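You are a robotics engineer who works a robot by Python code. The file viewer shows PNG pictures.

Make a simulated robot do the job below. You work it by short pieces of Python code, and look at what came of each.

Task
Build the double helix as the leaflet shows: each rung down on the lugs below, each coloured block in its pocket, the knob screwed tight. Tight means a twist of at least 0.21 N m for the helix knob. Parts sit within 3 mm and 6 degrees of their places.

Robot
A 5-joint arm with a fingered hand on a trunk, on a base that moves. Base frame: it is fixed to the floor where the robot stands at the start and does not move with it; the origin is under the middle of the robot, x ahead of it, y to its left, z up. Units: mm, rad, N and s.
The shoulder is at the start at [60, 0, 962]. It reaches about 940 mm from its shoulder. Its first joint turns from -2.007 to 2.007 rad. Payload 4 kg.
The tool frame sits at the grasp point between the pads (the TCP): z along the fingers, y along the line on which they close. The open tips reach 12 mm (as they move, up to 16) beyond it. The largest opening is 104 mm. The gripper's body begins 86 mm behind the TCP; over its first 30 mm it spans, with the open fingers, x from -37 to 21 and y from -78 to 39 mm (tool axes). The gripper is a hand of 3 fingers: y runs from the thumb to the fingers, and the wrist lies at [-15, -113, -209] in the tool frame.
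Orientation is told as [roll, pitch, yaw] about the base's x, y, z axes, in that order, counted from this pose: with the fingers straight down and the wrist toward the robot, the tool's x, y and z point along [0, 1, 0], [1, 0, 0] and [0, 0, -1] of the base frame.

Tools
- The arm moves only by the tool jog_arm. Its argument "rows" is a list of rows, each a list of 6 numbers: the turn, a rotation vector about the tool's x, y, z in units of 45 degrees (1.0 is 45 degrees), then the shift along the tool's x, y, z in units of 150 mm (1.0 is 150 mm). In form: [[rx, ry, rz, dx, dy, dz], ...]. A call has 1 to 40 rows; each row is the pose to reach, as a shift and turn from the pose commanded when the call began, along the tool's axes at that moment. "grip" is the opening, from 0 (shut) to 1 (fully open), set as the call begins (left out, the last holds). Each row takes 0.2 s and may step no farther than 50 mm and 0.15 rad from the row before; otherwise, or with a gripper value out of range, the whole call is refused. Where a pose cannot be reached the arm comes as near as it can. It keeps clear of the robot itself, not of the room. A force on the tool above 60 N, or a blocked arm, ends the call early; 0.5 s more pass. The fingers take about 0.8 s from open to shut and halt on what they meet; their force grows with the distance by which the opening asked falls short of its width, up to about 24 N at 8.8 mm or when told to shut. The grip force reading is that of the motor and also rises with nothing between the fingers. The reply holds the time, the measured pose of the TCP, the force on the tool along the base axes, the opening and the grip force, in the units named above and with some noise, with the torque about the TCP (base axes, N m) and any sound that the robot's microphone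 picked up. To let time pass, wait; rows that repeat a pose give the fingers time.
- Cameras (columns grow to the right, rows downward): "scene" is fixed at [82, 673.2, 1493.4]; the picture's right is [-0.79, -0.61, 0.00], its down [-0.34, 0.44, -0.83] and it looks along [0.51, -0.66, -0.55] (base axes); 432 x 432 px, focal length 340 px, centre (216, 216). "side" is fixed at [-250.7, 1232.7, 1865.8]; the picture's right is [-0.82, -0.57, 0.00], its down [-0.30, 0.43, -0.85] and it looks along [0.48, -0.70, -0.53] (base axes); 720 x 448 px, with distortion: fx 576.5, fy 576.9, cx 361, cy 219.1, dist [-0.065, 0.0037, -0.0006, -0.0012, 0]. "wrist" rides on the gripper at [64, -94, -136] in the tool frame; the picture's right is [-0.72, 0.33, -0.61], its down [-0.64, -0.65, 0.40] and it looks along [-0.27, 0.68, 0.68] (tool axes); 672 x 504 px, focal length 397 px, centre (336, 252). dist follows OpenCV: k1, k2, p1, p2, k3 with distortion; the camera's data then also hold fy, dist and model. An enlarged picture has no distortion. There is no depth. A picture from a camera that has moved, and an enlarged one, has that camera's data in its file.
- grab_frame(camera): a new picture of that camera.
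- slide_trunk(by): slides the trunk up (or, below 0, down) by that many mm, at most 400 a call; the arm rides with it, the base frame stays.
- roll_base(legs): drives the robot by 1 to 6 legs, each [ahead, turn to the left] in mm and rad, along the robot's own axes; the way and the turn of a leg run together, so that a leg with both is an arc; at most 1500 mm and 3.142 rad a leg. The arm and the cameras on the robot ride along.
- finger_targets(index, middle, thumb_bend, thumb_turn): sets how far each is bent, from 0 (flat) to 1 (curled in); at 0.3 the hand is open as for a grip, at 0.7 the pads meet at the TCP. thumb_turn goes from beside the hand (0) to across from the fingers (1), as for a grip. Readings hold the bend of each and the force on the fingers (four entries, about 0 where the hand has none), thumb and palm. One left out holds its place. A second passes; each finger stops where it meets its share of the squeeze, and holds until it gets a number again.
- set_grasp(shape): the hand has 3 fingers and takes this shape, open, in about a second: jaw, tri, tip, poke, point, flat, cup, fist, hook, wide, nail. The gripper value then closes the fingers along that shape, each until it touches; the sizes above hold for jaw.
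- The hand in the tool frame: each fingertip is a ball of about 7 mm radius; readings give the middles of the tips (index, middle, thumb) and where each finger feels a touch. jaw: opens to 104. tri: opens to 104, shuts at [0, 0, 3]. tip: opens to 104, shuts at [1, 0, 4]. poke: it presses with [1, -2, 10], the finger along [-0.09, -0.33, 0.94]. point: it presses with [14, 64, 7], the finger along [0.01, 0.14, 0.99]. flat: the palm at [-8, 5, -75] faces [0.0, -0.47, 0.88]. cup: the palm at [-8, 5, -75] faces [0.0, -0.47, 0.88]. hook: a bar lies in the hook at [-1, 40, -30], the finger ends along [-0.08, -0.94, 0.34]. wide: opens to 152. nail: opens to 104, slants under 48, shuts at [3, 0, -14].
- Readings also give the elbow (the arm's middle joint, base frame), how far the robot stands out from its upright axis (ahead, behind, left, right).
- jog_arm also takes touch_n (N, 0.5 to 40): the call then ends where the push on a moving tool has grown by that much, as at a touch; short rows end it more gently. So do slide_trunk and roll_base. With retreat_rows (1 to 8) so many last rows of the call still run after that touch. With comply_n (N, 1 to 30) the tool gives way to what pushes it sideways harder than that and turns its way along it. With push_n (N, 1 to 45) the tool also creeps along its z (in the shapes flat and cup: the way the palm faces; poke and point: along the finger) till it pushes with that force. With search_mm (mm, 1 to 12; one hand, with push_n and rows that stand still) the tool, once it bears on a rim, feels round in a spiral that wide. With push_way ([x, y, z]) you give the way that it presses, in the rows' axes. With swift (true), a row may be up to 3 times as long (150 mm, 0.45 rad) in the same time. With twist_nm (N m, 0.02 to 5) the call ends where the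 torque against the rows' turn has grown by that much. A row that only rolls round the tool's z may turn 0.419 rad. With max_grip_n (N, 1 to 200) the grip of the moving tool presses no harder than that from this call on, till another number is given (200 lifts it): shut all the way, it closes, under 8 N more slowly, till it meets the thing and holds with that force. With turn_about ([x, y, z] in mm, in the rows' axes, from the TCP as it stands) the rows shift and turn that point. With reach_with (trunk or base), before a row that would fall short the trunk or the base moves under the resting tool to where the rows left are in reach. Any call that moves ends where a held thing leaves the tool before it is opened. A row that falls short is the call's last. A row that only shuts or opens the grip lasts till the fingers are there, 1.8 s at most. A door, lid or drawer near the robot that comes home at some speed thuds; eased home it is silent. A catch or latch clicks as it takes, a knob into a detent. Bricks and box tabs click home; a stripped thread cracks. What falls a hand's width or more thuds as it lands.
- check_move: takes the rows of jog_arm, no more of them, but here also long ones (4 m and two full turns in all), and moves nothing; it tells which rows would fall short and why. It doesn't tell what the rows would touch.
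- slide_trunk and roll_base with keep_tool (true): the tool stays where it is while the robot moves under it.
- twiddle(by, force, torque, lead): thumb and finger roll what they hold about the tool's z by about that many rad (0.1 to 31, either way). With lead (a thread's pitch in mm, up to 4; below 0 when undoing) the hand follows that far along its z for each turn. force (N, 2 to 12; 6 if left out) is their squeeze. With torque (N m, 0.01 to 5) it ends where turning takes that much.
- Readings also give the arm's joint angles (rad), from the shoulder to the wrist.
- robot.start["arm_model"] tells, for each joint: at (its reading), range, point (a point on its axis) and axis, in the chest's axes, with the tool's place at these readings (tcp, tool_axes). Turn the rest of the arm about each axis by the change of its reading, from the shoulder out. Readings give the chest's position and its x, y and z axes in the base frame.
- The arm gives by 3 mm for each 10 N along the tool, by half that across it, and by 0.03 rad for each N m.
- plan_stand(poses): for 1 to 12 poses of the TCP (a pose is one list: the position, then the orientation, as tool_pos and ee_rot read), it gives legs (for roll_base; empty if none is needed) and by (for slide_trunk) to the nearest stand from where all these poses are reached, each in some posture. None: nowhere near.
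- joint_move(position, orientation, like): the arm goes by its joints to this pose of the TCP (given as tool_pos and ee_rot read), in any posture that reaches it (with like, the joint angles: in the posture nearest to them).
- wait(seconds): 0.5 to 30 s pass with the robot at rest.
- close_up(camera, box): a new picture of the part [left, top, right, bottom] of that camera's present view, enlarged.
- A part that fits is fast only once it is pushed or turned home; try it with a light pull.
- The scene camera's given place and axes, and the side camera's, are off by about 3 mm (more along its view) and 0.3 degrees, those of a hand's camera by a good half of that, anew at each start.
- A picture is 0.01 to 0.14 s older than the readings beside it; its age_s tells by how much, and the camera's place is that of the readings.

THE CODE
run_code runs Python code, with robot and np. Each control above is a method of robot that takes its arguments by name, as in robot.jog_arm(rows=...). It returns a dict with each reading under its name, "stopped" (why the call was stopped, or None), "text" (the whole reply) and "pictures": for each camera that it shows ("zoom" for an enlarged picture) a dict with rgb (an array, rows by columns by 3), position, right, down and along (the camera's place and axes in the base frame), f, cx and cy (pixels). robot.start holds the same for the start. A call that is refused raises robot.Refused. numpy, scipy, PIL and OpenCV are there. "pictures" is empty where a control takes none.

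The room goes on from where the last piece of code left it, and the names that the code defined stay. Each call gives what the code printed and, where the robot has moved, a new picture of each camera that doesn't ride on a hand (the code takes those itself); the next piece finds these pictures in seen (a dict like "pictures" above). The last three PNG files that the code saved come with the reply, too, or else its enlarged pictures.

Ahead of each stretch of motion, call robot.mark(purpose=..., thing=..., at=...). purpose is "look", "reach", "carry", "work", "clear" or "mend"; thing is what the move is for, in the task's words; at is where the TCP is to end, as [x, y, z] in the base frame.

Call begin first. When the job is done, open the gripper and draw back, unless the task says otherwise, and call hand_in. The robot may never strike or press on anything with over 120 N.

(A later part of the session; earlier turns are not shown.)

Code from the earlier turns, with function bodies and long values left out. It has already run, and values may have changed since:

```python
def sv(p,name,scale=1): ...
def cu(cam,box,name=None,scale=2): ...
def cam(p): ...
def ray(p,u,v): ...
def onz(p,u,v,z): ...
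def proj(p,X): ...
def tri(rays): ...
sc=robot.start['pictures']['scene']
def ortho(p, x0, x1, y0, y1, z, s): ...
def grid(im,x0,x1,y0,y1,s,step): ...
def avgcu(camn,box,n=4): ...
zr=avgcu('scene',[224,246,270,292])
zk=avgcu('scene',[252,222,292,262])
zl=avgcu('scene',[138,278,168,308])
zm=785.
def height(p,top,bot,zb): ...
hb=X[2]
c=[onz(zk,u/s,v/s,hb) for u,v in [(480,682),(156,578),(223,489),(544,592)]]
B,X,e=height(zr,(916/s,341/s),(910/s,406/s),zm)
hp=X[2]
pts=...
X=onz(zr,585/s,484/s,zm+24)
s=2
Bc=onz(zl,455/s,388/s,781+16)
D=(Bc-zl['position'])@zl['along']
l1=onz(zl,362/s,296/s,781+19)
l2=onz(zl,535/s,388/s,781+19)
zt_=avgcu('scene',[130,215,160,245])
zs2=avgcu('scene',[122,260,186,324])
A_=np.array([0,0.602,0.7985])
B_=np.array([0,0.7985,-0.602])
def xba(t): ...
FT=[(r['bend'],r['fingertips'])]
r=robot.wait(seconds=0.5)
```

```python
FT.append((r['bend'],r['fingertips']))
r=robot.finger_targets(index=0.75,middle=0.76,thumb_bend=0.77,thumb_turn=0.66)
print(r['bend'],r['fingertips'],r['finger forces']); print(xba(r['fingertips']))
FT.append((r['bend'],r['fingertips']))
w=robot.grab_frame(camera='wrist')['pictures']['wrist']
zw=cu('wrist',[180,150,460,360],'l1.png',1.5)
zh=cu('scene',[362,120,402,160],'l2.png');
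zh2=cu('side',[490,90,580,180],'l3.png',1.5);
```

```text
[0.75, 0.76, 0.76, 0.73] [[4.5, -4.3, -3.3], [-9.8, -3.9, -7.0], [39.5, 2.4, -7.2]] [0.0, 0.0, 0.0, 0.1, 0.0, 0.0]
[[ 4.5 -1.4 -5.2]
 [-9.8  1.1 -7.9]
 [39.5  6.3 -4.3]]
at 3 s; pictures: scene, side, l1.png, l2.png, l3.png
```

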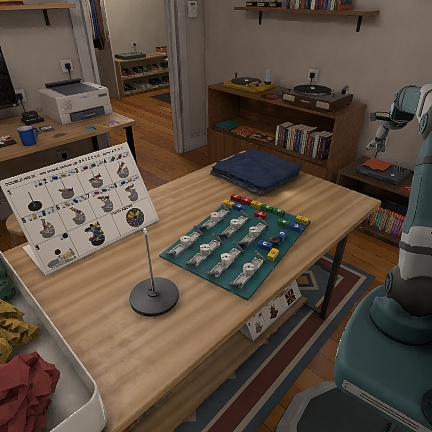

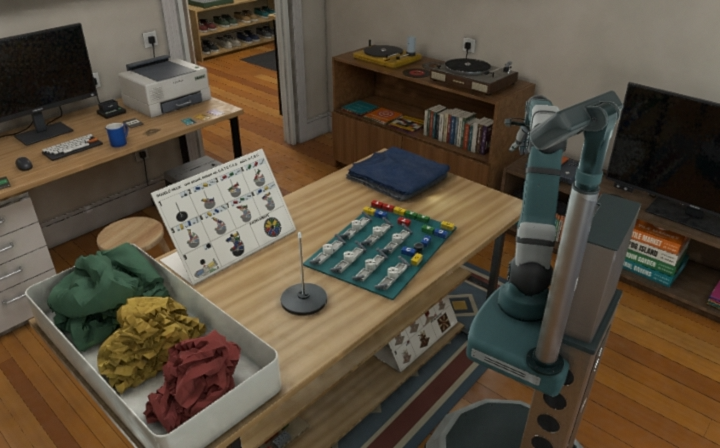

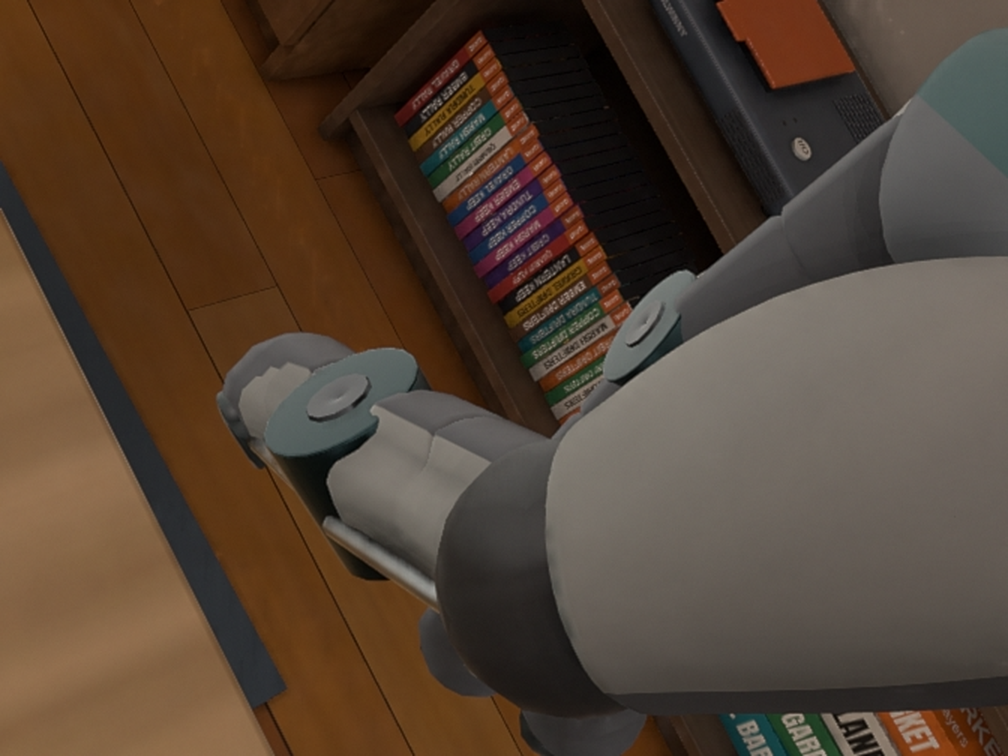

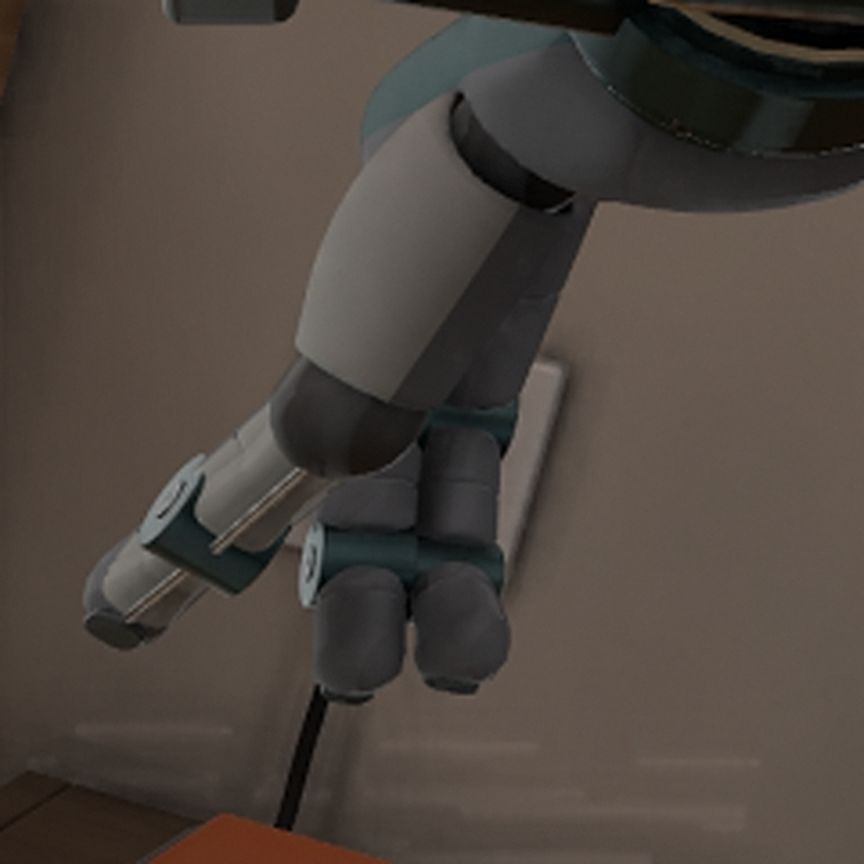

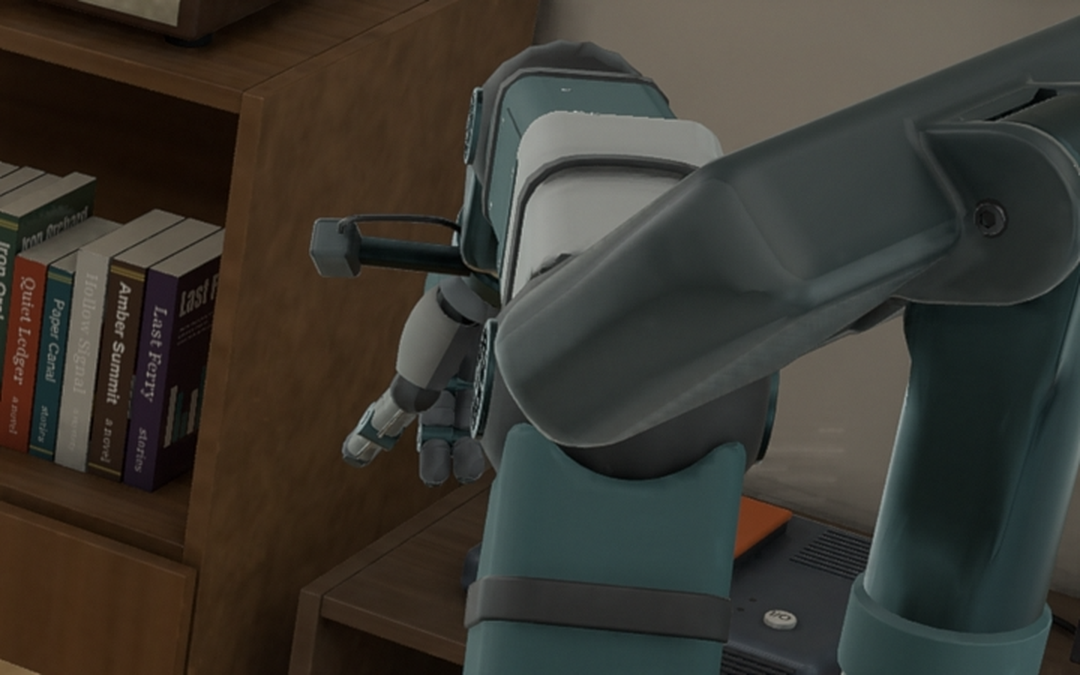

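```python
lib=r'''
import numpy as np, cv2, PIL.Image as I
from scipy.spatial.transform import Rotation as Rot
from scipy.optimize import least_squares
from scipy.ndimage import map_coordinates, gaussian_filter
D2R=np.pi/180
def Rz(a): c,s=np.cos(a),np.sin(a); return np.array([[c,-s,0],[s,c,0],[0,0,1.]])
def rv(v): return Rot.from_rotvec(v).as_matrix()
R0=np.array([[0,1,0],[1,0,0],[0,0,-1.]])
def R_of(e): return Rot.from_euler('xyz',e).as_matrix()@R0
def e_of(R): return Rot.from_matrix(R@R0.T).as_euler('xyz')
def camR(p):
    M=np.stack([p['right'],p['down'],p['along']],1); u,s,vt=np.linalg.svd(M); return u@vt
def withpose(p,pos,R):
    q=dict(p); q['position']=np.array(pos); q['right'],q['down'],q['along']=R[:,0],R[:,1],R[:,2]; return q
def ray(p,u,v):
    d=np.array(p['along'])+np.array(p['right'])*(u-p['cx'])/p['f']+np.array(p['down'])*(v-p['cy'])/p['f']
    return np.array(p['position'],float), d/np.linalg.norm(d)
def onz(p,u,v,z):
    o,d=ray(p,u,v); return o+d*(z-o[2])/d[2]
def proj(p,X):
    X=np.asarray(X,float)-np.array(p['position']); w=X@np.array(p['along'])
    return np.stack([p['cx']+p['f']*(X@np.array(p['right']))/w, p['cy']+p['f']*(X@np.array(p['down']))/w],-1)
# ---- models: edge samples (point, tangent, two face normals) in the part's frame, and occluders
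def seg(a,b,n1,n2,n,m=0.1):
    a,b=np.array(a,float),np.array(b,float); t=(b-a)/np.linalg.norm(b-a)
    return [np.r_[a+(b-a)*s,t,n1,n2] for s in np.linspace(m,1-m,n)]
def box_edges(x0,x1,y0,y1,z0,z1,nl=10,nw=5,nh=4,bottom=True):
    E=[]
    for z,nz in ((z1,1),(z0,-1)):
        if nz<0 and not bottom: continue
        for y,ny in ((y0,-1),(y1,1)): E+=seg((x0,y,z),(x1,y,z),(0,ny,0),(0,0,nz),nl)
        for x,nx in ((x0,-1),(x1,1)): E+=seg((x,y0,z),(x,y1,z),(nx,0,0),(0,0,nz),nw,0.15)
    for x,nx in ((x0,-1),(x1,1)):
        for y,ny in ((y0,-1),(y1,1)): E+=seg((x,y,z0),(x,y,z1),(nx,0,0),(0,ny,0),nh,0.2)
    return E
def circ(r,z,n,sgn=1,nz=1):
    return [np.r_[r*np.cos(a),r*np.sin(a),z,-np.sin(a),np.cos(a),0,sgn*np.cos(a),sgn*np.sin(a),0,0,0,nz] for a in np.arange(n)*2*np.pi/n+0.05]
DIM=dict(L=42.,W=20.,H=17.,pw=13.1,r0=17.5,r1=66.1,ph=11.,hr=16.,hh=28.,hole=4.3,wall=2.6,br=73.,ba=13.,bz0=7.,bz1=26.,bb=5.5)
def m_block(d):
    return np.array(box_edges(-d['L']/2,d['L']/2,-d['W']/2,d['W']/2,0,d['H']))
def m_rung(d):
    E=[]
    for s in (1,-1):
        x0,x1=sorted((s*d['r0'],s*d['r1']))
        for sy in (1,-1):
            E+=seg((x0,sy*d['pw'],d['ph']),(x1,sy*d['pw'],d['ph']),(0,sy,0),(0,0,1),10)
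            E+=seg((x0,sy*d['pw'],0),(x1,sy*d['pw'],0),(0,sy,0),(0,0,-1),8)
            E+=seg((x0+3,sy*(d['pw']-d['wall']),d['ph']),(x1-3,sy*(d['pw']-d['wall']),d['ph']),(0,-sy,0),(0,-sy,0),6)
            E+=seg((s*d['r1'],sy*d['pw'],0),(s*d['r1'],sy*d['pw'],d['ph']),(0,sy,0),(s,0,0),3,0.25)
        E+=seg((s*d['r1'],-d['pw'],d['ph']),(s*d['r1'],d['pw'],d['ph']),(s,0,0),(0,0,1),6)
        E+=seg((s*(d['r1']-d['wall']),-9,d['ph']),(s*(d['r1']-d['wall']),9,d['ph']),(-s,0,0),(-s,0,0),5)
        E+=seg((s*(d['r0']+d['wall']),-9,d['ph']),(s*(d['r0']+d['wall']),9,d['ph']),(s,0,0),(s,0,0),5)
    c=circ(d['hr'],d['hh'],36); E+=[e for e in c if abs(np.sin(np.arctan2(e[1],e[0])-126*D2R))>0.42]
    E+=circ(d['hole'],d['hh'],16,-1)
    return np.array(E)
def occ_block(d): return [('box',np.array([-d['L']/2,-d['W']/2,0]),np.array([d['L']/2,d['W']/2,d['H']]))]
def balls(d):
    out=[]
    for s in (0,np.pi):
        for t in np.linspace(0,1,9):
            a=s+(2*t-1)*d['ba']*D2R; out.append((np.array([d['br']*np.cos(a),d['br']*np.sin(a),d['bz0']+t*(d['bz1']-d['bz0'])]),d['bb'] if t in(0,1) else 4.7))
    return out
def occ_rung(d):
    O=[('cyl',d['hr'],0,d['hh'])]
    for s in (1,-1):
        x0,x1=sorted((s*d['r0'],s*d['r1']))
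        O.append(('box',np.array([x0,-d['pw'],0]),np.array([x1,d['pw'],d['ph']])))
        x0,x1=sorted((s*d['r1'],s*(d['r1']+8)))
        O.append(('box',np.array([x0,-5,0]),np.array([x1,5,15.])))
    return O+[('sph',c,r+0.8) for c,r in balls(d)]
def hits(O,P,C,eps=0.35):
    d=C-P; L=np.linalg.norm(d,axis=1,keepdims=True); d=d/L; h=np.zeros(len(P),bool)
    for o in O:
        if o[0]=='box':
            with np.errstate(all='ignore'):
                t1=(o[1]+eps-P)/d; t2=(o[2]-eps-P)/d
            tn=np.minimum(t1,t2).max(1); tf=np.maximum(t1,t2).min(1); h|=(tn<tf)&(tf>0)
        elif o[0]=='sph':
            t=((o[1]-P)*d).sum(1); h|=(np.linalg.norm(P+d*np.maximum(t,0)[:,None]-o[1],axis=1)<o[2])
        elif o[0]=='cyl':
            a=(d[:,:2]**2).sum(1); b=(P[:,:2]*d[:,:2]).sum(1); c=(P[:,:2]**2).sum(1)-(o[1]-eps)**2; q=b*b-a*c; sq=np.sqrt(np.maximum(q,0))
            z1=(o[2]+eps-P[:,2])/d[:,2]; z2=(o[3]-eps-P[:,2])/d[:,2]
            tn=np.maximum((-b-sq)/a,np.minimum(z1,z2)); tf=np.minimum((-b+sq)/a,np.maximum(z1,z2)); h|=(q>0)&(tn<tf)&(tf>0)
    return h
MOD={'block':(m_block,occ_block),'rung':(m_rung,occ_rung)}
def visible(p,kind,pos,R,others=(),d=None,extra=()):
    d=d or DIM; E=MOD[kind][0](d); C=np.array(p['position']); Cl=R.T@(C-pos)
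    v=Cl-E[:,:3]; v/=np.linalg.norm(v,axis=1,keepdims=True)
    f1=(v*E[:,6:9]).sum(1); f2=(v*E[:,9:12]).sum(1)
    ok=((f1>0.12)|(f2>0.12))&~((np.abs(f1)<0.1)|(np.abs(f2)<0.1))
    ok&=~hits(MOD[kind][1](d),E[:,:3],Cl)
    Pw=E[:,:3]@R.T+pos
    for k2,p2,R2 in others:
        if np.linalg.norm(p2-pos)<260: ok&=~hits(MOD[k2][1](d),(Pw-p2)@R2,R2.T@(C-p2),0.0)
    if len(extra): ok&=~hits(extra,Pw,C)
    uv=proj(p,Pw); H,W=p['rgb'].shape[:2]
    ok&=(uv[:,0]>6)&(uv[:,0]<W-6)&(uv[:,1]>6)&(uv[:,1]<H-6)&((Pw-C)@np.array(p['along'])>20)
    return E,ok
def smooth(p,s=0.8):
    if '_sm' not in p: p['_sm']=gaussian_filter(np.sqrt(np.asarray(p['rgb'],np.float32)+4)*16,(s,s,0))
    return p['_sm']
def find_edges(p,Pw,Tw,rng_mm,thr=2.0):
    im=smooth(p); uv=proj(p,Pw); t=proj(p,Pw+Tw*0.1)-uv; t/=np.linalg.norm(t,axis=1,keepdims=True); n=np.stack([-t[:,1],t[:,0]],1)
    ppm=p['f']/np.mean((Pw-p['position'])@np.array(p['along'])); R=max(2.5,rng_mm*ppm)
    s=np.arange(-R-1,R+1.01,0.25); prof=0
    for k in (-1.5,0,1.5):
        Q=uv[:,None]+n[:,None]*s[None,:,None]+t[:,None]*k-0.5
        prof=prof+np.stack([map_coordinates(im[...,c],[Q[...,1],Q[...,0]],order=1,mode='nearest') for c in range(3)],-1)/3
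    g=np.linalg.norm(prof[:,4:]-prof[:,:-4],axis=2); s2=s[2:-2]
    pk=np.zeros_like(g,bool); pk[:,1:-1]=(g[:,1:-1]>=g[:,:-2])&(g[:,1:-1]>=g[:,2:])
    sc=np.minimum(g,25)*pk*np.exp(-0.5*(s2/(0.7*R))**2)[None]; j=sc.argmax(1); ii=np.arange(len(j))
    ok=(g[ii,j]>thr)&(sc[ii,j]>0); off=np.zeros(len(j))
    for i in ii:
        lo,hi=max(0,j[i]-5),min(g.shape[1],j[i]+6); w=np.maximum(g[i,lo:hi]-0.6*g[i,j[i]],0); off[i]=(w*s2[lo:hi]).sum()/max(w.sum(),1e-9)
    return uv+n*off[:,None],n,ok,np.minimum(g[ii,j]/10,1),ppm
def fit_part(views,kind,pos,R,free='xyr',others=(),rngs=(3,2,1,0.7),prior=None,extra=(),verbose=False):
    """free: x y z shifts, r yaw, a b tilts about the part's own x and y"""
    pos=np.array(pos,float); pos0=pos.copy(); Rs=R.copy(); x=np.zeros(len(free))
    def pose(x):
        v=dict(zip(free,x)); return pos0+np.array([v.get('x',0),v.get('y',0),v.get('z',0)]), Rz(v.get('r',0)*D2R)@Rs@rv(np.array([v.get('a',0),v.get('b',0),0])*D2R)
    for rg in rngs:
        pos,R=pose(x); obs=[]
        for p in views:
            E,ok=visible(p,kind,pos,R,others,extra=extra); E=E[ok]
            if len(E)<4: continue
            q,n,ok,w,ppm=find_edges(p,E[:,:3]@R.T+pos,E[:,3:6]@R.T,rg); obs.append((p,E[ok,:3],q[ok],n[ok],w[ok]/ppm*p.get('wt',1)))
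        def res(x):
            ps,Rr=pose(x); o=[((proj(p,P@Rr.T+ps)-q)*n).sum(1)*w for p,P,q,n,w in obs]
            if prior: o.append(np.array([x[i]*0.2/prior[k] for i,k in enumerate(free) if k in prior]))
            return np.concatenate(o)
        s=least_squares(res,x,loss='cauchy',f_scale=max(0.12,rg*0.25)); x=s.x
    pos,R=pose(x); r=res(x)
    return pos,R,dict(n=len(r),med=round(float(np.median(np.abs(r))),3),inl=round(float(np.mean(np.abs(r)<0.3)),2),dx=np.round(x,2))
def yaw_of(R): return np.degrees(np.arctan2(R[1,0],R[0,0]))
def draw(p,items,name,scale=2,others=(),pts=(),gain=1,crop=None):
    im=cv2.resize(np.clip(np.asarray(p['rgb'],np.float32)*gain,0,255).astype(np.uint8),None,fx=scale,fy=scale,interpolation=cv2.INTER_CUBIC)
    for kind,pos,R in items:
        E,ok=visible(p,kind,pos,R,[o for o in list(items)+list(others) if o[1] is not pos])
        for u,v in proj(p,E[ok,:3]@R.T+pos)*scale: cv2.circle(im,(int((u-.5)*16),int((v-.5)*16)),20,(255,0,255),-1,cv2.LINE_AA,4)
    for X in pts:
        u,v=proj(p,X)*scale; cv2.drawMarker(im,(int(u),int(v)),(0,255,255),cv2.MARKER_CROSS,10,1)
    if crop: im=im[crop[1]:crop[3],crop[0]:crop[2]]
    if name: I.fromarray(im).save(name)
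    return im
'''
open('lib.py','w').write(lib); exec(lib)
def zpix(box,u,v): return box[0]+u/12., box[1]+v/12.
b1=[205,180,277,252];b2=[245,195,317,267];b3=[160,215,232,287];b4=[205,225,277,297]
init={'T1':(b1,373,195,2),'T2':(b1,495,235,2),'G1':(b1,620,275,2),'A1':(b1,752,318,2),'A2':(b2,405,183,2),'G2':(b2,689,278,2),
'G3':(b1,283,265,2),'C1':(b1,406,308,2),'T3':(b1,667,400,2),'A3':(b2,467,315,2),'C2':(b2,615,369,2),'C3':(b2,445,461,92),'C4':(b2,238,583,8),'G4':(b2,337,689,95)}
rinit={'R1':(b4,526,498),'R2':(b3,793,498),'R3':(b3,540,386),'R4':(b3,303,281),'R5':(b1,586,590),'R6':(b1,360,498),'R7':(b1,122,415)}
OBJ={}
for k,(b,u,v,y) in init.items():
    X=onz(sc,*zpix(b,u,v),zm+17); OBJ[k]=['block',np.r_[X[:2],zm],Rz(y*D2R)]
for k,(b,u,v) in rinit.items():
    X=onz(sc,*zpix(b,u,v),zm+28); OBJ[k]=['rung',np.r_[X[:2],zm],Rz(92*D2R)]
SV=[avgcu('scene',b,3) for b in (b1,b2,b3,b4)]
for it in range(2):
  for k,o in OBJ.items():
    pos,R,inf=fit_part(SV,o[0],o[1],o[2],others=[v for kk,v in OBJ.items() if kk!=k]); o[1],o[2]=pos,R
    if it: print(k,pos.round(1),round(yaw_of(R),1),inf)
for i in range(3): draw(SV[i+1],list(OBJ.values()),'l%d.png'%(i+1),2.5)
```

```text
T1 [ 736.7 -318.1  785. ] 2.9 {'n': 51, 'med': 0.057, 'inl': 0.96, 'dx': array([-0., -0., -0.])}
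T2 [ 689.8 -320.4  785. ] 2.7 {'n': 82, 'med': 0.049, 'inl': 0.9, 'dx': array([0.03, 0.  , 0.05])}
G1 [ 642.6 -322.8  785. ] 3.5 {'n': 106, 'med': 0.176, 'inl': 0.73, 'dx': array([ 0.02, -0.  ,  0.05])}
A1 [ 595.2 -325.   785. ] 2.8 {'n': 106, 'med': 0.078, 'inl': 0.89, 'dx': array([-0.  , -0.  , -0.01])}
A2 [ 548.  -327.4  785. ] 3.0 {'n': 73, 'med': 0.137, 'inl': 0.77, 'dx': array([0., 0., 0.])}
G2 [ 453.6 -332.4  785. ] 3.3 {'n': 57, 'med': 0.248, 'inl': 0.68, 'dx': array([-0.03,  0.1 , -0.16])}
G3 [ 734.  -261.8  785. ] 3.2 {'n': 45, 'med': 0.159, 'inl': 0.98, 'dx': array([-0.,  0., -0.])}
C1 [ 687.1 -264.   785. ] 2.9 {'n': 51, 'med': 0.124, 'inl': 0.71, 'dx': array([ 0.05,  0.01, -0.22])}
T3 [ 592.8 -269.   785. ] 2.0 {'n': 102, 'med': 0.187, 'inl': 0.81, 'dx': array([ 0.02, -0.1 , -0.23])}
A3 [ 498.3 -273.5  785. ] 2.7 {'n': 55, 'med': 0.171, 'inl': 0.73, 'dx': array([ 0.02,  0.01, -0.01])}
C2 [ 450.6 -275.9  785. ] 3.1 {'n': 57, 'med': 0.146, 'inl': 0.7, 'dx': array([0., 0., 0.])}
C3 [ 469.5 -206.3  785. ] 97.8 {'n': 56, 'med': 0.134, 'inl': 0.84, 'dx': array([0.  , 0.01, 0.02])}
C4 [ 486.6 -120.8  785. ] 8.1 {'n': 170, 'med': 0.136, 'inl': 0.66, 'dx': array([ 0., -0.,  0.])}
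G4 [442.9 -97.4 785. ] 95.6 {'n': 106, 'med': 0.143, 'inl': 0.89, 'dx': array([-0.,  0.,  0.])}
R1 [462.   15.2 785. ] 92.8 {'n': 165, 'med': 0.146, 'inl': 0.79, 'dx': array([-0.,  0.,  0.])}
R2 [542.2  19.2 785. ] 92.9 {'n': 222, 'med': 0.138, 'inl': 0.88, 'dx': array([-0., -0., -0.])}
R3 [622.3  23.2 785. ] 92.8 {'n': 236, 'med': 0.163, 'inl': 0.84, 'dx': array([0., 0., 0.])}
R4 [702.4  27.2 785. ] 92.9 {'n': 124, 'med': 0.127, 'inl': 0.9, 'dx': array([-0., -0., -0.])}
R5 [ 550.8 -153.7  785. ] 92.8 {'n': 330, 'med': 0.15, 'inl': 0.76, 'dx': array([ 0.,  0., -0.])}
R6 [ 628.2 -152.7  785. ] 92.7 {'n': 197, 'med': 0.171, 'inl': 0.82, 'dx': array([ 0., -0.,  0.])}
R7 [ 711.1 -145.7  785. ] 93.0 {'n': 191, 'med': 0.12, 'inl': 0.84, 'dx': array([-0., -0., -0.])}
at 3 s; pictures: l1.png, l2.png, l3.png
```

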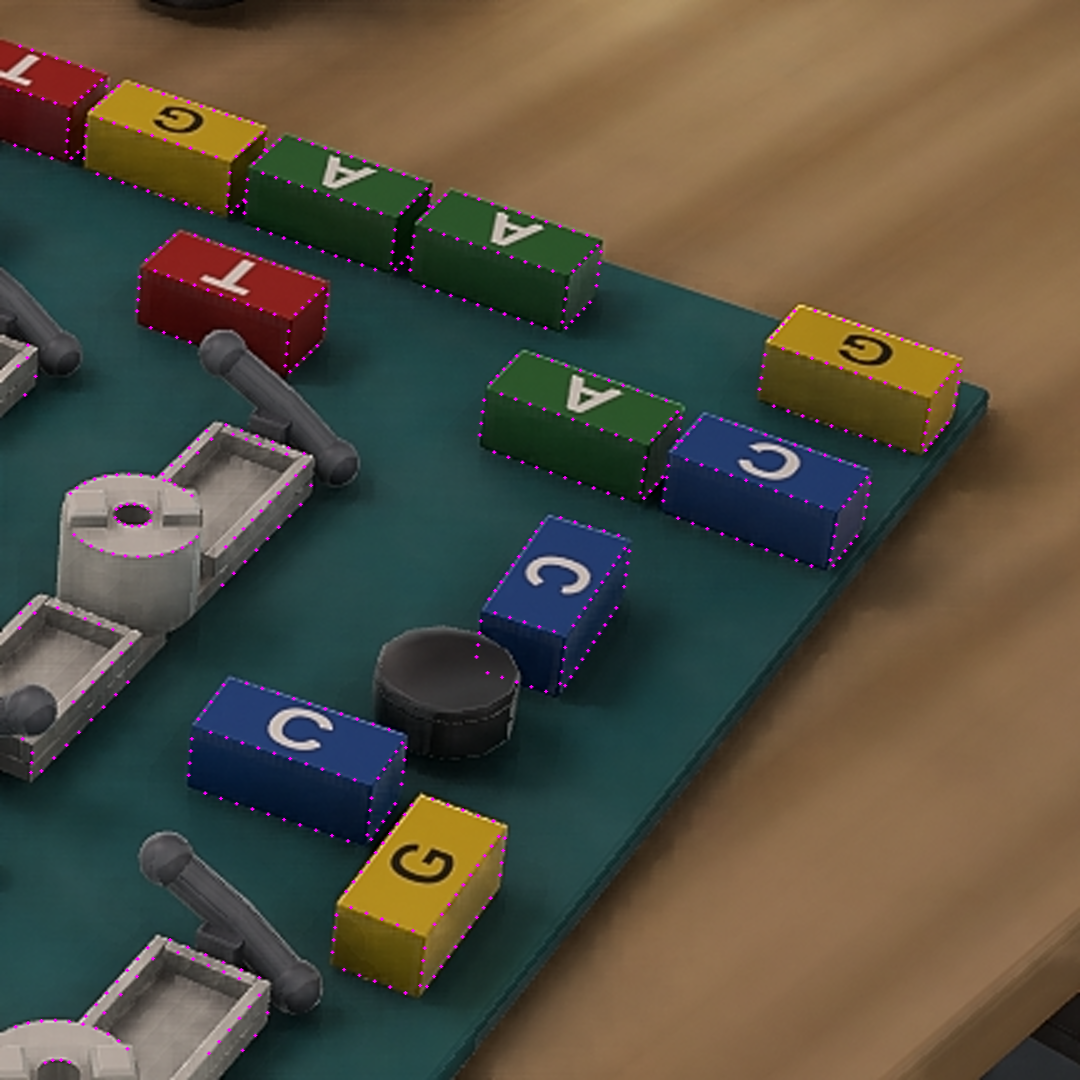

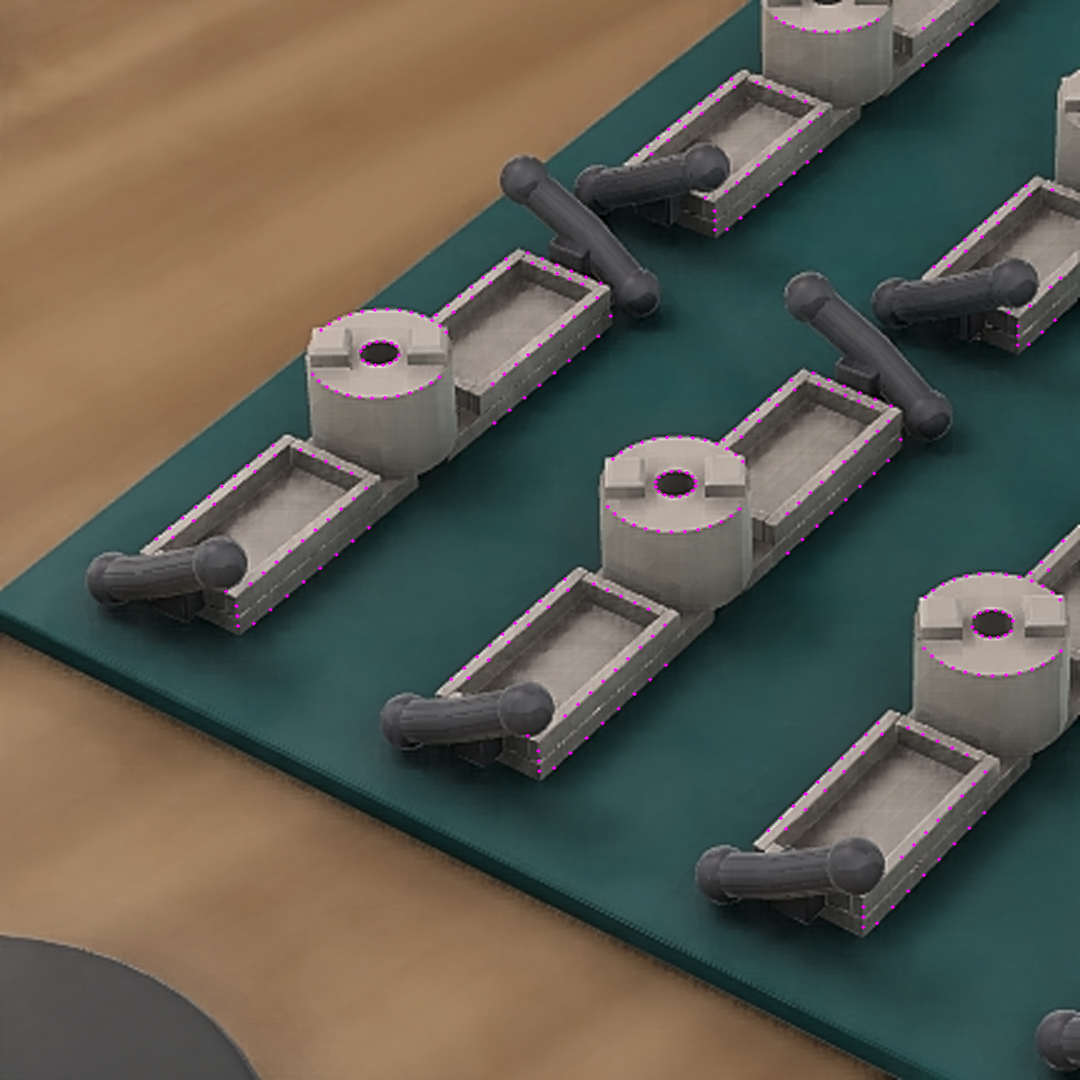

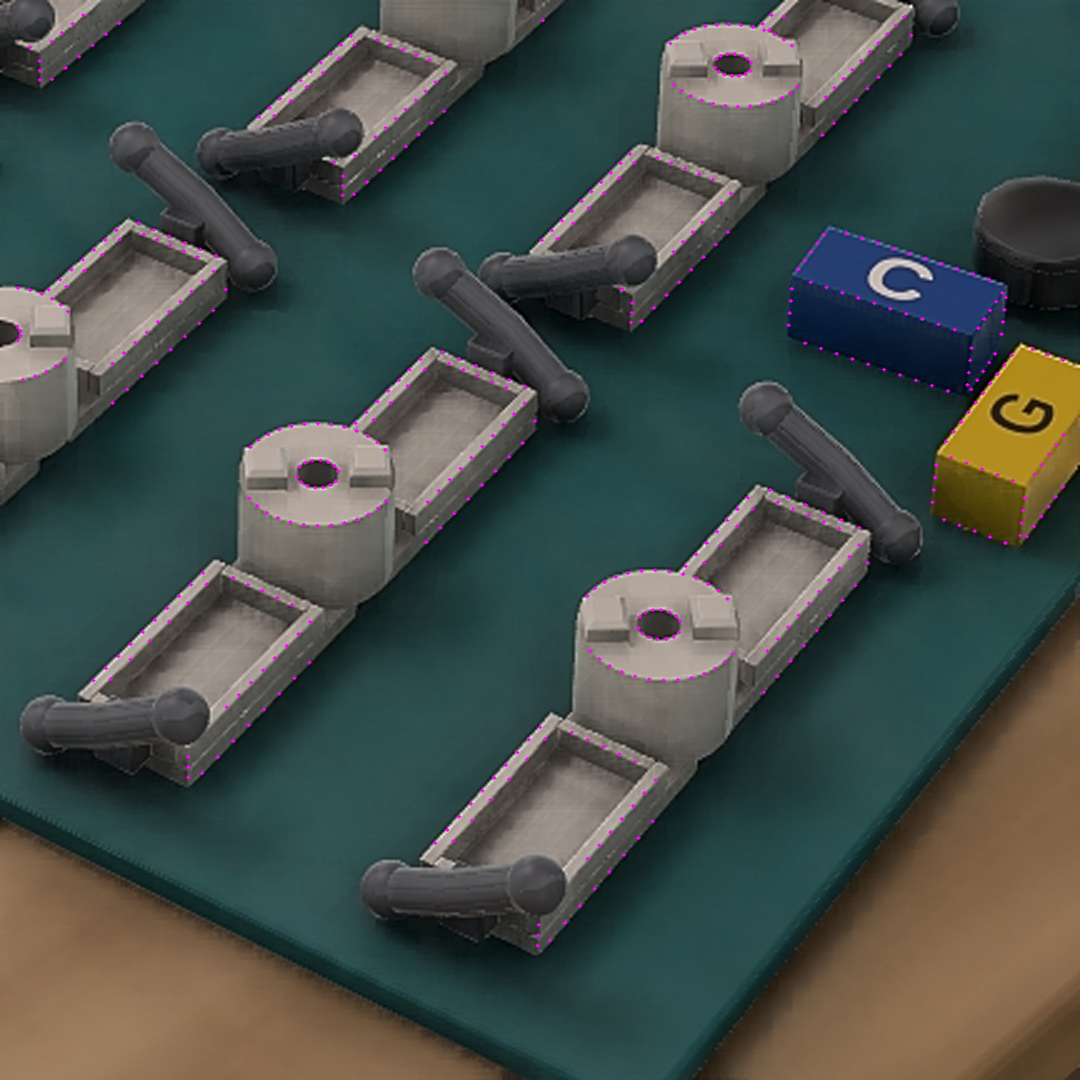

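```python
AM=robot.start['arm_model']
Pt=np.array(AM['point']); Ax=np.array(AM['axis']); Q0=np.array(AM['at']); TCP0=np.array(AM['tcp']); RT0=np.array(AM['tool_axes']).T
u,s_,vt=np.linalg.svd(RT0); RT0=u@vt
J=[0,1,3,5,6]
print('roll axis in tool',RT0.T@Ax[6]/np.linalg.norm(Ax[6]),'wrist in tool',RT0.T@(Pt[5]-TCP0))
def fk(q,chest=(np.zeros(3),np.eye(3))):
    R=np.eye(3);t=np.zeros(3)
    for j,qq in zip(J,q):
        Rj=rv(Ax[j]/np.linalg.norm(Ax[j])*(qq-Q0[j])); tj=Pt[j]-Rj@Pt[j]
        t=R@tj+t; R=R@Rj
    return chest[1]@(R@TCP0+t)+chest[0], chest[1]@R@RT0
def chest_of(r):
    M=np.array(r['chest axes']).T; u,s,vt=np.linalg.svd(M); return np.array(r['chest position']),u@vt
def q_of(r): return np.array(r['joint angles'])[J]
def pose_of(r): return np.array(r['tool_pos']),R_of(r['ee_rot'])
r=robot.start
p,R=fk(q_of(r),chest_of(r)); print(p,e_of(R),r['tool_pos'],r['ee_rot'])
print('zero pose',fk([0,0,0,0,0]))
pT,RT=pose_of(r)
def tool_pt(cam_,u,v,x):
    o,d=ray(cam_,u,v); o=RT.T@(o-pT); d=RT.T@d; return o+d*(x-o[0])/d[0]
print('PIP',xba(tool_pt(zw,645/1.5,322/1.5,17)))
w0=robot.start['pictures']['wrist']
print('open PIP',tool_pt(w0,376,205,17),'DIP',tool_pt(w0,349,224,16))
print('cam in tool',RT.T@(w0['position']-pT),(RT.T@camR(w0)).T)
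def tritool(rs):
    X,e=tri(rs); return xba(RT.T@(X-pT)),e
print('thumb IP disc',tritool([ray(zw,338/1.5,397/1.5),ray(zh,172/2,497/2)]))
print('thumb tip',tritool([ray(zw,290/1.5,395/1.5),ray(zh,125/2,600/2)]))
for nm,X in {'idx':(4.5,-4.3,-3.3),'mid':(-9.8,-3.9,-7),'th':(39.5,2.4,-7.2)}.items(): print(nm,proj(zh,pT+RT@np.array(X))*2,proj(zw,pT+RT@np.array(X))*1.5)
```

```text
roll axis in tool [1.94201385e-05 6.01828508e-01 7.98625348e-01] wrist in tool [ -15.14886715 -113.4479099  -209.21793318]
[ 307.60817313 -572.95947115 1020.8463981 ] [ 0.00605512 -0.00184923 -1.19496138] [308.2, -572.6, 1019.7] [0.008, 0.0, -1.196]
zero pose (array([ 95.33065865,  15.2309191 , 929.44602577]), array([[-1.14124810e-04, -7.98667311e-01,  6.01772809e-01],
       [ 9.99999993e-01, -8.09299069e-05,  8.22382418e-05],
       [-1.69795780e-05,  6.01772814e-01,  7.98667315e-01]]))
PIP [ 17.   38.4 -13.5]
open PIP [ 17.          45.95470367 -35.11225414] DIP [ 16.          49.04894643 -13.65140452]
cam in tool [  64.20466283  -94.34235761 -135.49070386] [[-0.71829847  0.32533919 -0.61498107]
 [-0.64095768 -0.65323238  0.40306416]
 [-0.27059298  0.6836972   0.67774447]]
thumb IP disc (array([ 39.8,   9.4, -30. ]), [1.22, 1.22])
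thumb tip (array([39.8,  6.7, -3. ]), [0.83, 0.83])
idx [348.47217234 659.7497392 ] [483.70718722 646.61427232]
mid [448.52087804 647.57062078] [591.61765844 706.57016205]
th [123.24643708 597.61911206] [296.25958078 406.11639957]
at 3 s; pictures: none, as the robot has not moved
```

```python
def xba_ray(cam_,u,v):
    o,d=ray(cam_,u,v); o=RT.T@(o-pT); d=RT.T@d
    M=np.array([[1,0,0],B_,A_]); return M@o,M@d
for nm,(u,v) in {'tip':(359,655),'DIP idx':(364,560),'DIP mid':(460,565),'tip mid':(463,640),'PIP mid':(472,425)}.items():
    o,d=xba_ray(zh,u/2,v/2)
    print(nm,[(o+d*(b-o[1])/d[1]).round(1) for b in (-1,15,20,38)])
top=tri([ray(zt_,421/2,398/2),(Bc,np.array([0,0,1.]))]); print('rod top',top)
print('thread end',tri([ray(zt_,443/2,548/2),(Bc,np.array([0,0,1.]))]))
for h in (14,16,18): print('knob',onz(zk,616/2.5,478/2.5,zm+h))
print('knob dia',264/2.5*((onz(zk,616/2.5,478/2.5,zm+16)-zk['position'])@zk['along'])/zk['f'])
# base disc
for u,v in [(100,515),(765,430),(380,718),(480,235)]: print(onz(zs2,u/2,v/2,781+12).round(1))
print(height(zs2,(400/2,718/2),(406/2,764/2),781.))
```

```text
tip [array([ 3.2, -1. , -6.3]), array([-2.3, 15. , 19. ]), array([-4.1, 20. , 26.9]), array([-10.4,  38. ,  55.4])]
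DIP idx [array([  9.8,  -1. , -33.8]), array([ 4.4, 15. , -9.2]), array([ 2.7, 20. , -1.4]), array([-3.4, 38. , 26.3])]
DIP mid [array([ -4.1,  -1. , -35.3]), array([ -9.8,  15. , -10.6]), array([-11.6,  20. ,  -2.9]), array([-18.1,  38. ,  24.8])]
tip mid [array([-10.5,  -1. , -13.9]), array([-16.3,  15. ,  11.2]), array([-18.2,  20. ,  19.1]), array([-24.8,  38. ,  47.3])]
PIP mid [array([  4.9,  -1. , -73.9]), array([ -0.7,  15. , -50.1]), array([ -2.4,  20. , -42.7]), array([ -8.6,  38. , -15.9])]
rod top (array([ 625.86853506,  246.03241032, 1011.21648114]), [0.28, 0.28])
thread end (array([625.8552213 , 246.01541864, 995.48429476]), [0.26, 0.26])
knob [ 473.37425578 -162.89816662  799.        ]
knob [ 472.24702578 -160.49004978  801.        ]
knob [ 471.11979578 -158.08193294  803.        ]
knob dia 32.57625501132445
[663.8 301.1 793. ]
[572.7 202.3 793. ]
[580.6 302.9 793. ]
[660.7 197.5 793. ]
(array([576.85845641, 301.34129295, 781.        ]), array([576.7939371 , 301.25549456, 794.16662953]), [0.11, 0.11])
at 3 s; pictures: none, as the robot has not moved
```

```python
lib2=r'''
A_=np.array([0,0.60182,0.79863]); B_=np.array([0,0.79863,-0.60182]); X_=np.array([1.,0,0]); MX=np.array([X_,B_,A_])
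W_=np.array([-15.15,-113.45,-209.22]); K0=np.arctan2(A_[1],A_[2])
ST={'r':None}; LOG=[]
def upd(r):
    if 'tool_pos' in r: ST['r']=r; LOG.append({k:v for k,v in r.items() if k not in('pictures','text','arm_model')})
    return r
def shoulder(r=None):
    c,M=chest_of(r or ST['r']); return c+M@np.array([60.,0.1,0.1])
def Rkr(delta,kap,rho): return Rz(delta)@rv([0,-(kap-K0),0])@R0@rv(A_*rho)
def pose_par(P,kap,rho,pt,S=None):
    S=shoulder() if S is None else S
    v=Rkr(0,kap,rho)@(pt-W_); d=np.array(P[:2])-S[:2]
    delta=np.arctan2(d[1],d[0])-np.arcsin(v[1]/np.linalg.norm(d)); R=Rkr(delta,kap,rho)
    return np.array(P)-R@pt,R,delta
def par_of(p,R,pt,S=None):
    S=shoulder() if S is None else S
    w=p+R@W_-S; delta=np.arctan2(w[1],w[0]); a=Rz(-delta)@R@A_; kap=np.arctan2(a[0],-a[2])
    rho=Rot.from_matrix(Rkr(delta,kap,0).T@R).as_rotvec()@A_
    return np.r_[p+R@pt,kap,rho]
def wrap(a): return (a+np.pi)%(2*np.pi)-np.pi
def best_par(P,Rwant,pt,S=None,wy=1.0):
    """the arm's nearest pose: point pt at P, tool turned as near Rwant as five joints allow"""
    x0=par_of(np.array(P)-Rwant@pt,Rwant,pt,S)[3:]
    f=lambda x: Rot.from_matrix(pose_par(P,x[0],x[1],pt,S)[1]@Rwant.T).as_rotvec()*[1,1,wy]
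    s=least_squares(f,x0); return np.r_[P,s.x],np.degrees(f(s.x)/[1,1,wy])
def R_up(psi):
    b=np.array([np.cos(psi),np.sin(psi),0]); dn=np.array([0,0,-1.]); return np.stack([np.cross(b,dn),b,dn],1)@MX
def ik(p,R,q=None):
    q=q_of(ST['r']) if q is None else q; ch=chest_of(ST['r'])
    def f(q):
        p2,R2=fk(q,ch); return np.r_[p2-p,300*Rot.from_matrix(R2@R.T).as_rotvec()]
    s=least_squares(f,q); return s.x,np.linalg.norm(s.fun)
def path(wps,pt,vmax=44.,wmax=0.135,blend=30.,acc=14.,vend=4.,start=None):
    p,R=pose_of(ST['r']); W=[par_of(p,R,pt) if start is None else start]+[np.array(w,float) for w in wps]
    sc_=np.array([1,1,1,150,150.]); pts=[W[0]]
    for i in range(1,len(W)-1):
        a,b,c=W[i-1:i+2]; la=np.linalg.norm((b-a)*sc_)+1e-9; lc=np.linalg.norm((c-b)*sc_)+1e-9
        bl=blend[i-1] if np.ndim(blend) else blend
        s=b+(a-b)*min(bl,la*(0.95 if i==1 else 0.5))/la; e=b+(c-b)*min(bl,lc*(0.95 if i==len(W)-2 else 0.5))/lc
        l=pts[-1]; pts+=[l+(s-l)*t for t in np.linspace(0,1,60)[1:]]
        pts+=[(1-t)**2*s+2*t*(1-t)*b+t*t*e for t in np.linspace(0,1,30)[1:]]
    l=pts[-1]; pts+=[l+(W[-1]-l)*t for t in np.linspace(0,1,80)[1:]]
    pts=np.array(pts); PS=[pose_par(x[:3],x[3],x[4],pt) for x in pts]
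    ds=np.array([max(np.linalg.norm(PS[i+1][0]-PS[i][0]),np.linalg.norm(pts[i+1,:3]-pts[i,:3]),Rot.from_matrix(PS[i+1][1]@PS[i][1].T).magnitude()*vmax/wmax,1e-6) for i in range(len(PS)-1)])
    s=np.r_[0,np.cumsum(ds)]; sm=(s[1:]+s[:-1])/2
    v=np.minimum(vmax,np.minimum(np.sqrt(vend**2+2*acc*sm),np.sqrt(vend**2+2*acc*0.6*(s[-1]-sm))))
    t=np.r_[0,np.cumsum(ds/v)]; n=max(1,int(np.ceil(t[-1])))
    X=np.stack([np.interp(np.linspace(0,t[-1],n+1)[1:],t,pts[:,k]) for k in range(5)],1)
    return [pose_par(x[:3],x[3],x[4],pt)[:2] for x in X]
def rows_of(poses,base=None):
    p,R=base or pose_of(ST['r']); rows=[]
    for q,Q in poses: rows.append([float(v) for v in np.r_[Rot.from_matrix(R.T@Q).as_rotvec()/(np.pi/4),R.T@(q-p)/150]])
    return rows
def show(r,pt=None):
    p,R=pose_of(r); s='t %.1f tcp %s F %s'%(r['t'],p,r.get('mean force',r['ft_force']))
    if pt is not None: s+=' pt %s'%np.round(p+R@pt,1)
    s+=' ff %s tips %s'%(r['finger forces'],np.round(np.array(r['fingertips'])@MX.T if r['shape']=='fingers' else r['fingertips'],1).tolist())
    ex=[l for l in r['text'].split('\n') if not any(l.startswith(k) for k in('t:','tool_pos','ee_rot','ft_force','wrist_torque','opening','grip_force','shape','bend','finger forces','fingertips','joint angles','elbow','trunk travel','robot x','stands out','chest','mean force'))]
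    print(s,'| stopped:',r['stopped'],'|',ex)
def go(wps,pt,hold=0,jog={},dry=False,**kw):
    ps=path(wps,pt,**kw); ps+=[ps[-1]]*hold
    q=q_of(ST['r']); lim=np.array(AM['range'])[J]
    for p,R in ps:
        q,e=ik(p,R,q)
        if e>3 or (q<lim[:,0]+0.01).any() or (q>lim[:,1]-0.01).any(): raise Exception('out of reach %s %s %s'%(p,q,e))
    if dry: print(len(ps),'rows; q',q.round(2),robot.check_move(rows=rows_of(ps))['text']); return ps
    r=upd(robot.jog_arm(rows=rows_of(ps),**jog)); show(r,pt); return r
'''
open('lib2.py','w').write(lib2); exec(lib2)
r=upd(robot.wait(seconds=0.5)); show(r); print(r['bend'])
PB=MX.T@np.array([21.8,8,8.])   # block's bottom centre in the tool frame
o=OBJ['G2']; 
hov,err=best_par(o[1]+[0,0,110],R_up(yaw_of(o[2])*D2R),PB); print(hov,err, par_of(*pose_of(ST['r']),PB))
ps=go([hov],PB,dry=True)
```

```text
t 3.3 tcp [ 308.2 -572.6 1019.7] F [0.2, 0.13, 0.08] ff [0.1, 0.0, 0.0, 0.0, 0.1, 0.1] tips [[4.5, -1.4, -5.2], [-9.8, 1.1, -7.9], [39.5, 6.2, -4.3]] | stopped: None | []
[0.75, 0.76, 0.76, 0.73]
[ 4.53588774e+02 -3.32413842e+02  8.95000000e+02 -1.08890779e-14
 -7.71399053e-01] [4.02601124e-13 4.70745268e-13 1.57998549e-12] [ 3.32599212e+02 -5.75040906e+02  1.01829997e+03  6.45821366e-01
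  1.25437948e-02]
14 rows; q [ 0.71  0.57  1.36  1.21 -0.77] every row is in reach
fingertips at the last pose, as now bent (base frame): [[445.0, -349.0, 907.0], [448.0, -364.0, 910.0], [451.0, -315.0, 906.0]]
at 3 s; pictures: scene, side
```

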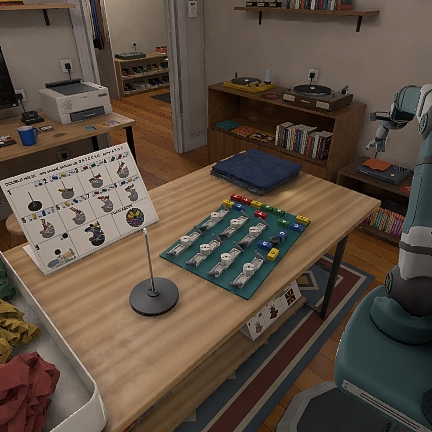

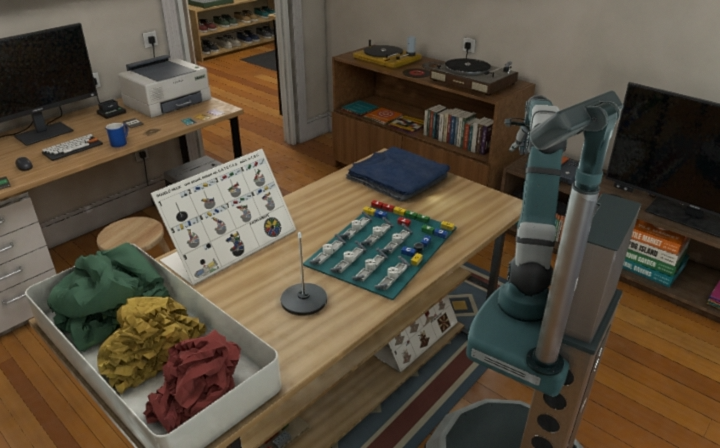

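```python
robot.mark(purpose='reach',thing='yellow G block',at=[446,-354,793])
r=upd(robot.finger_targets(index=0.745,thumb_turn=0.54)); show(r); print(r['bend'])
r=go([hov],PB)
print(r['tool_pos'],r['ee_rot'],r['joint angles'],r['chest position'],r['robot x, y, heading']); print(par_of(*pose_of(r),PB))
def wview(box=None):
    p=(robot.grab_frame(camera='wrist')['pictures']['wrist'] if box is None else robot.close_up(camera='wrist',box=box)['pictures']['zoom'])
    p=dict(p); p['tool']=pose_of(ST['r']); p['tips']=np.array(ST['r']['fingertips']); p['q']=q_of(ST['r']); return p
w=wview(); draw(w,list(OBJ.values()),'l1.png',2)
```

```text
t 4.6 tcp [ 308.2 -572.6 1019.7] F [-0.03, 0.03, 0.01] ff [0.0, 0.1, 0.0, 0.1, 0.0, 0.0] tips [[4.6, -1.9, -3.0], [-9.8, 1.1, -7.9], [48.5, 11.9, -5.5]] | stopped: None | []
[0.74, 0.76, 0.78, 0.63]
t 7.8 tcp [ 448.2 -352.3  901.6] F [-0.6, -0.2, 0.5] pt [ 454.9 -330.1  893.6] ff [0.0, 0.2, 0.0, 0.0, 0.0, 0.0] tips [[4.6, -1.9, -3.0], [-9.8, 1.1, -7.9], [49.3, 11.3, -7.3]] | stopped: None | ["joints allow a turn about the tool's z of: [0.0, 0.0]"]
[448.2, -352.3, 901.6] [0.0, 0.645, 0.058] [0.714, 0.571, 0.0, 1.36, 0.0, 1.211, -0.771] [-0.2, -0.4, 962.5] [2.2, 0.8, 0.004]
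[ 4.54929065e+02 -3.30072557e+02  8.93606247e+02  5.60159291e-04
 -7.68476433e-01]
at 8 s; pictures: scene, side, l1.png
```

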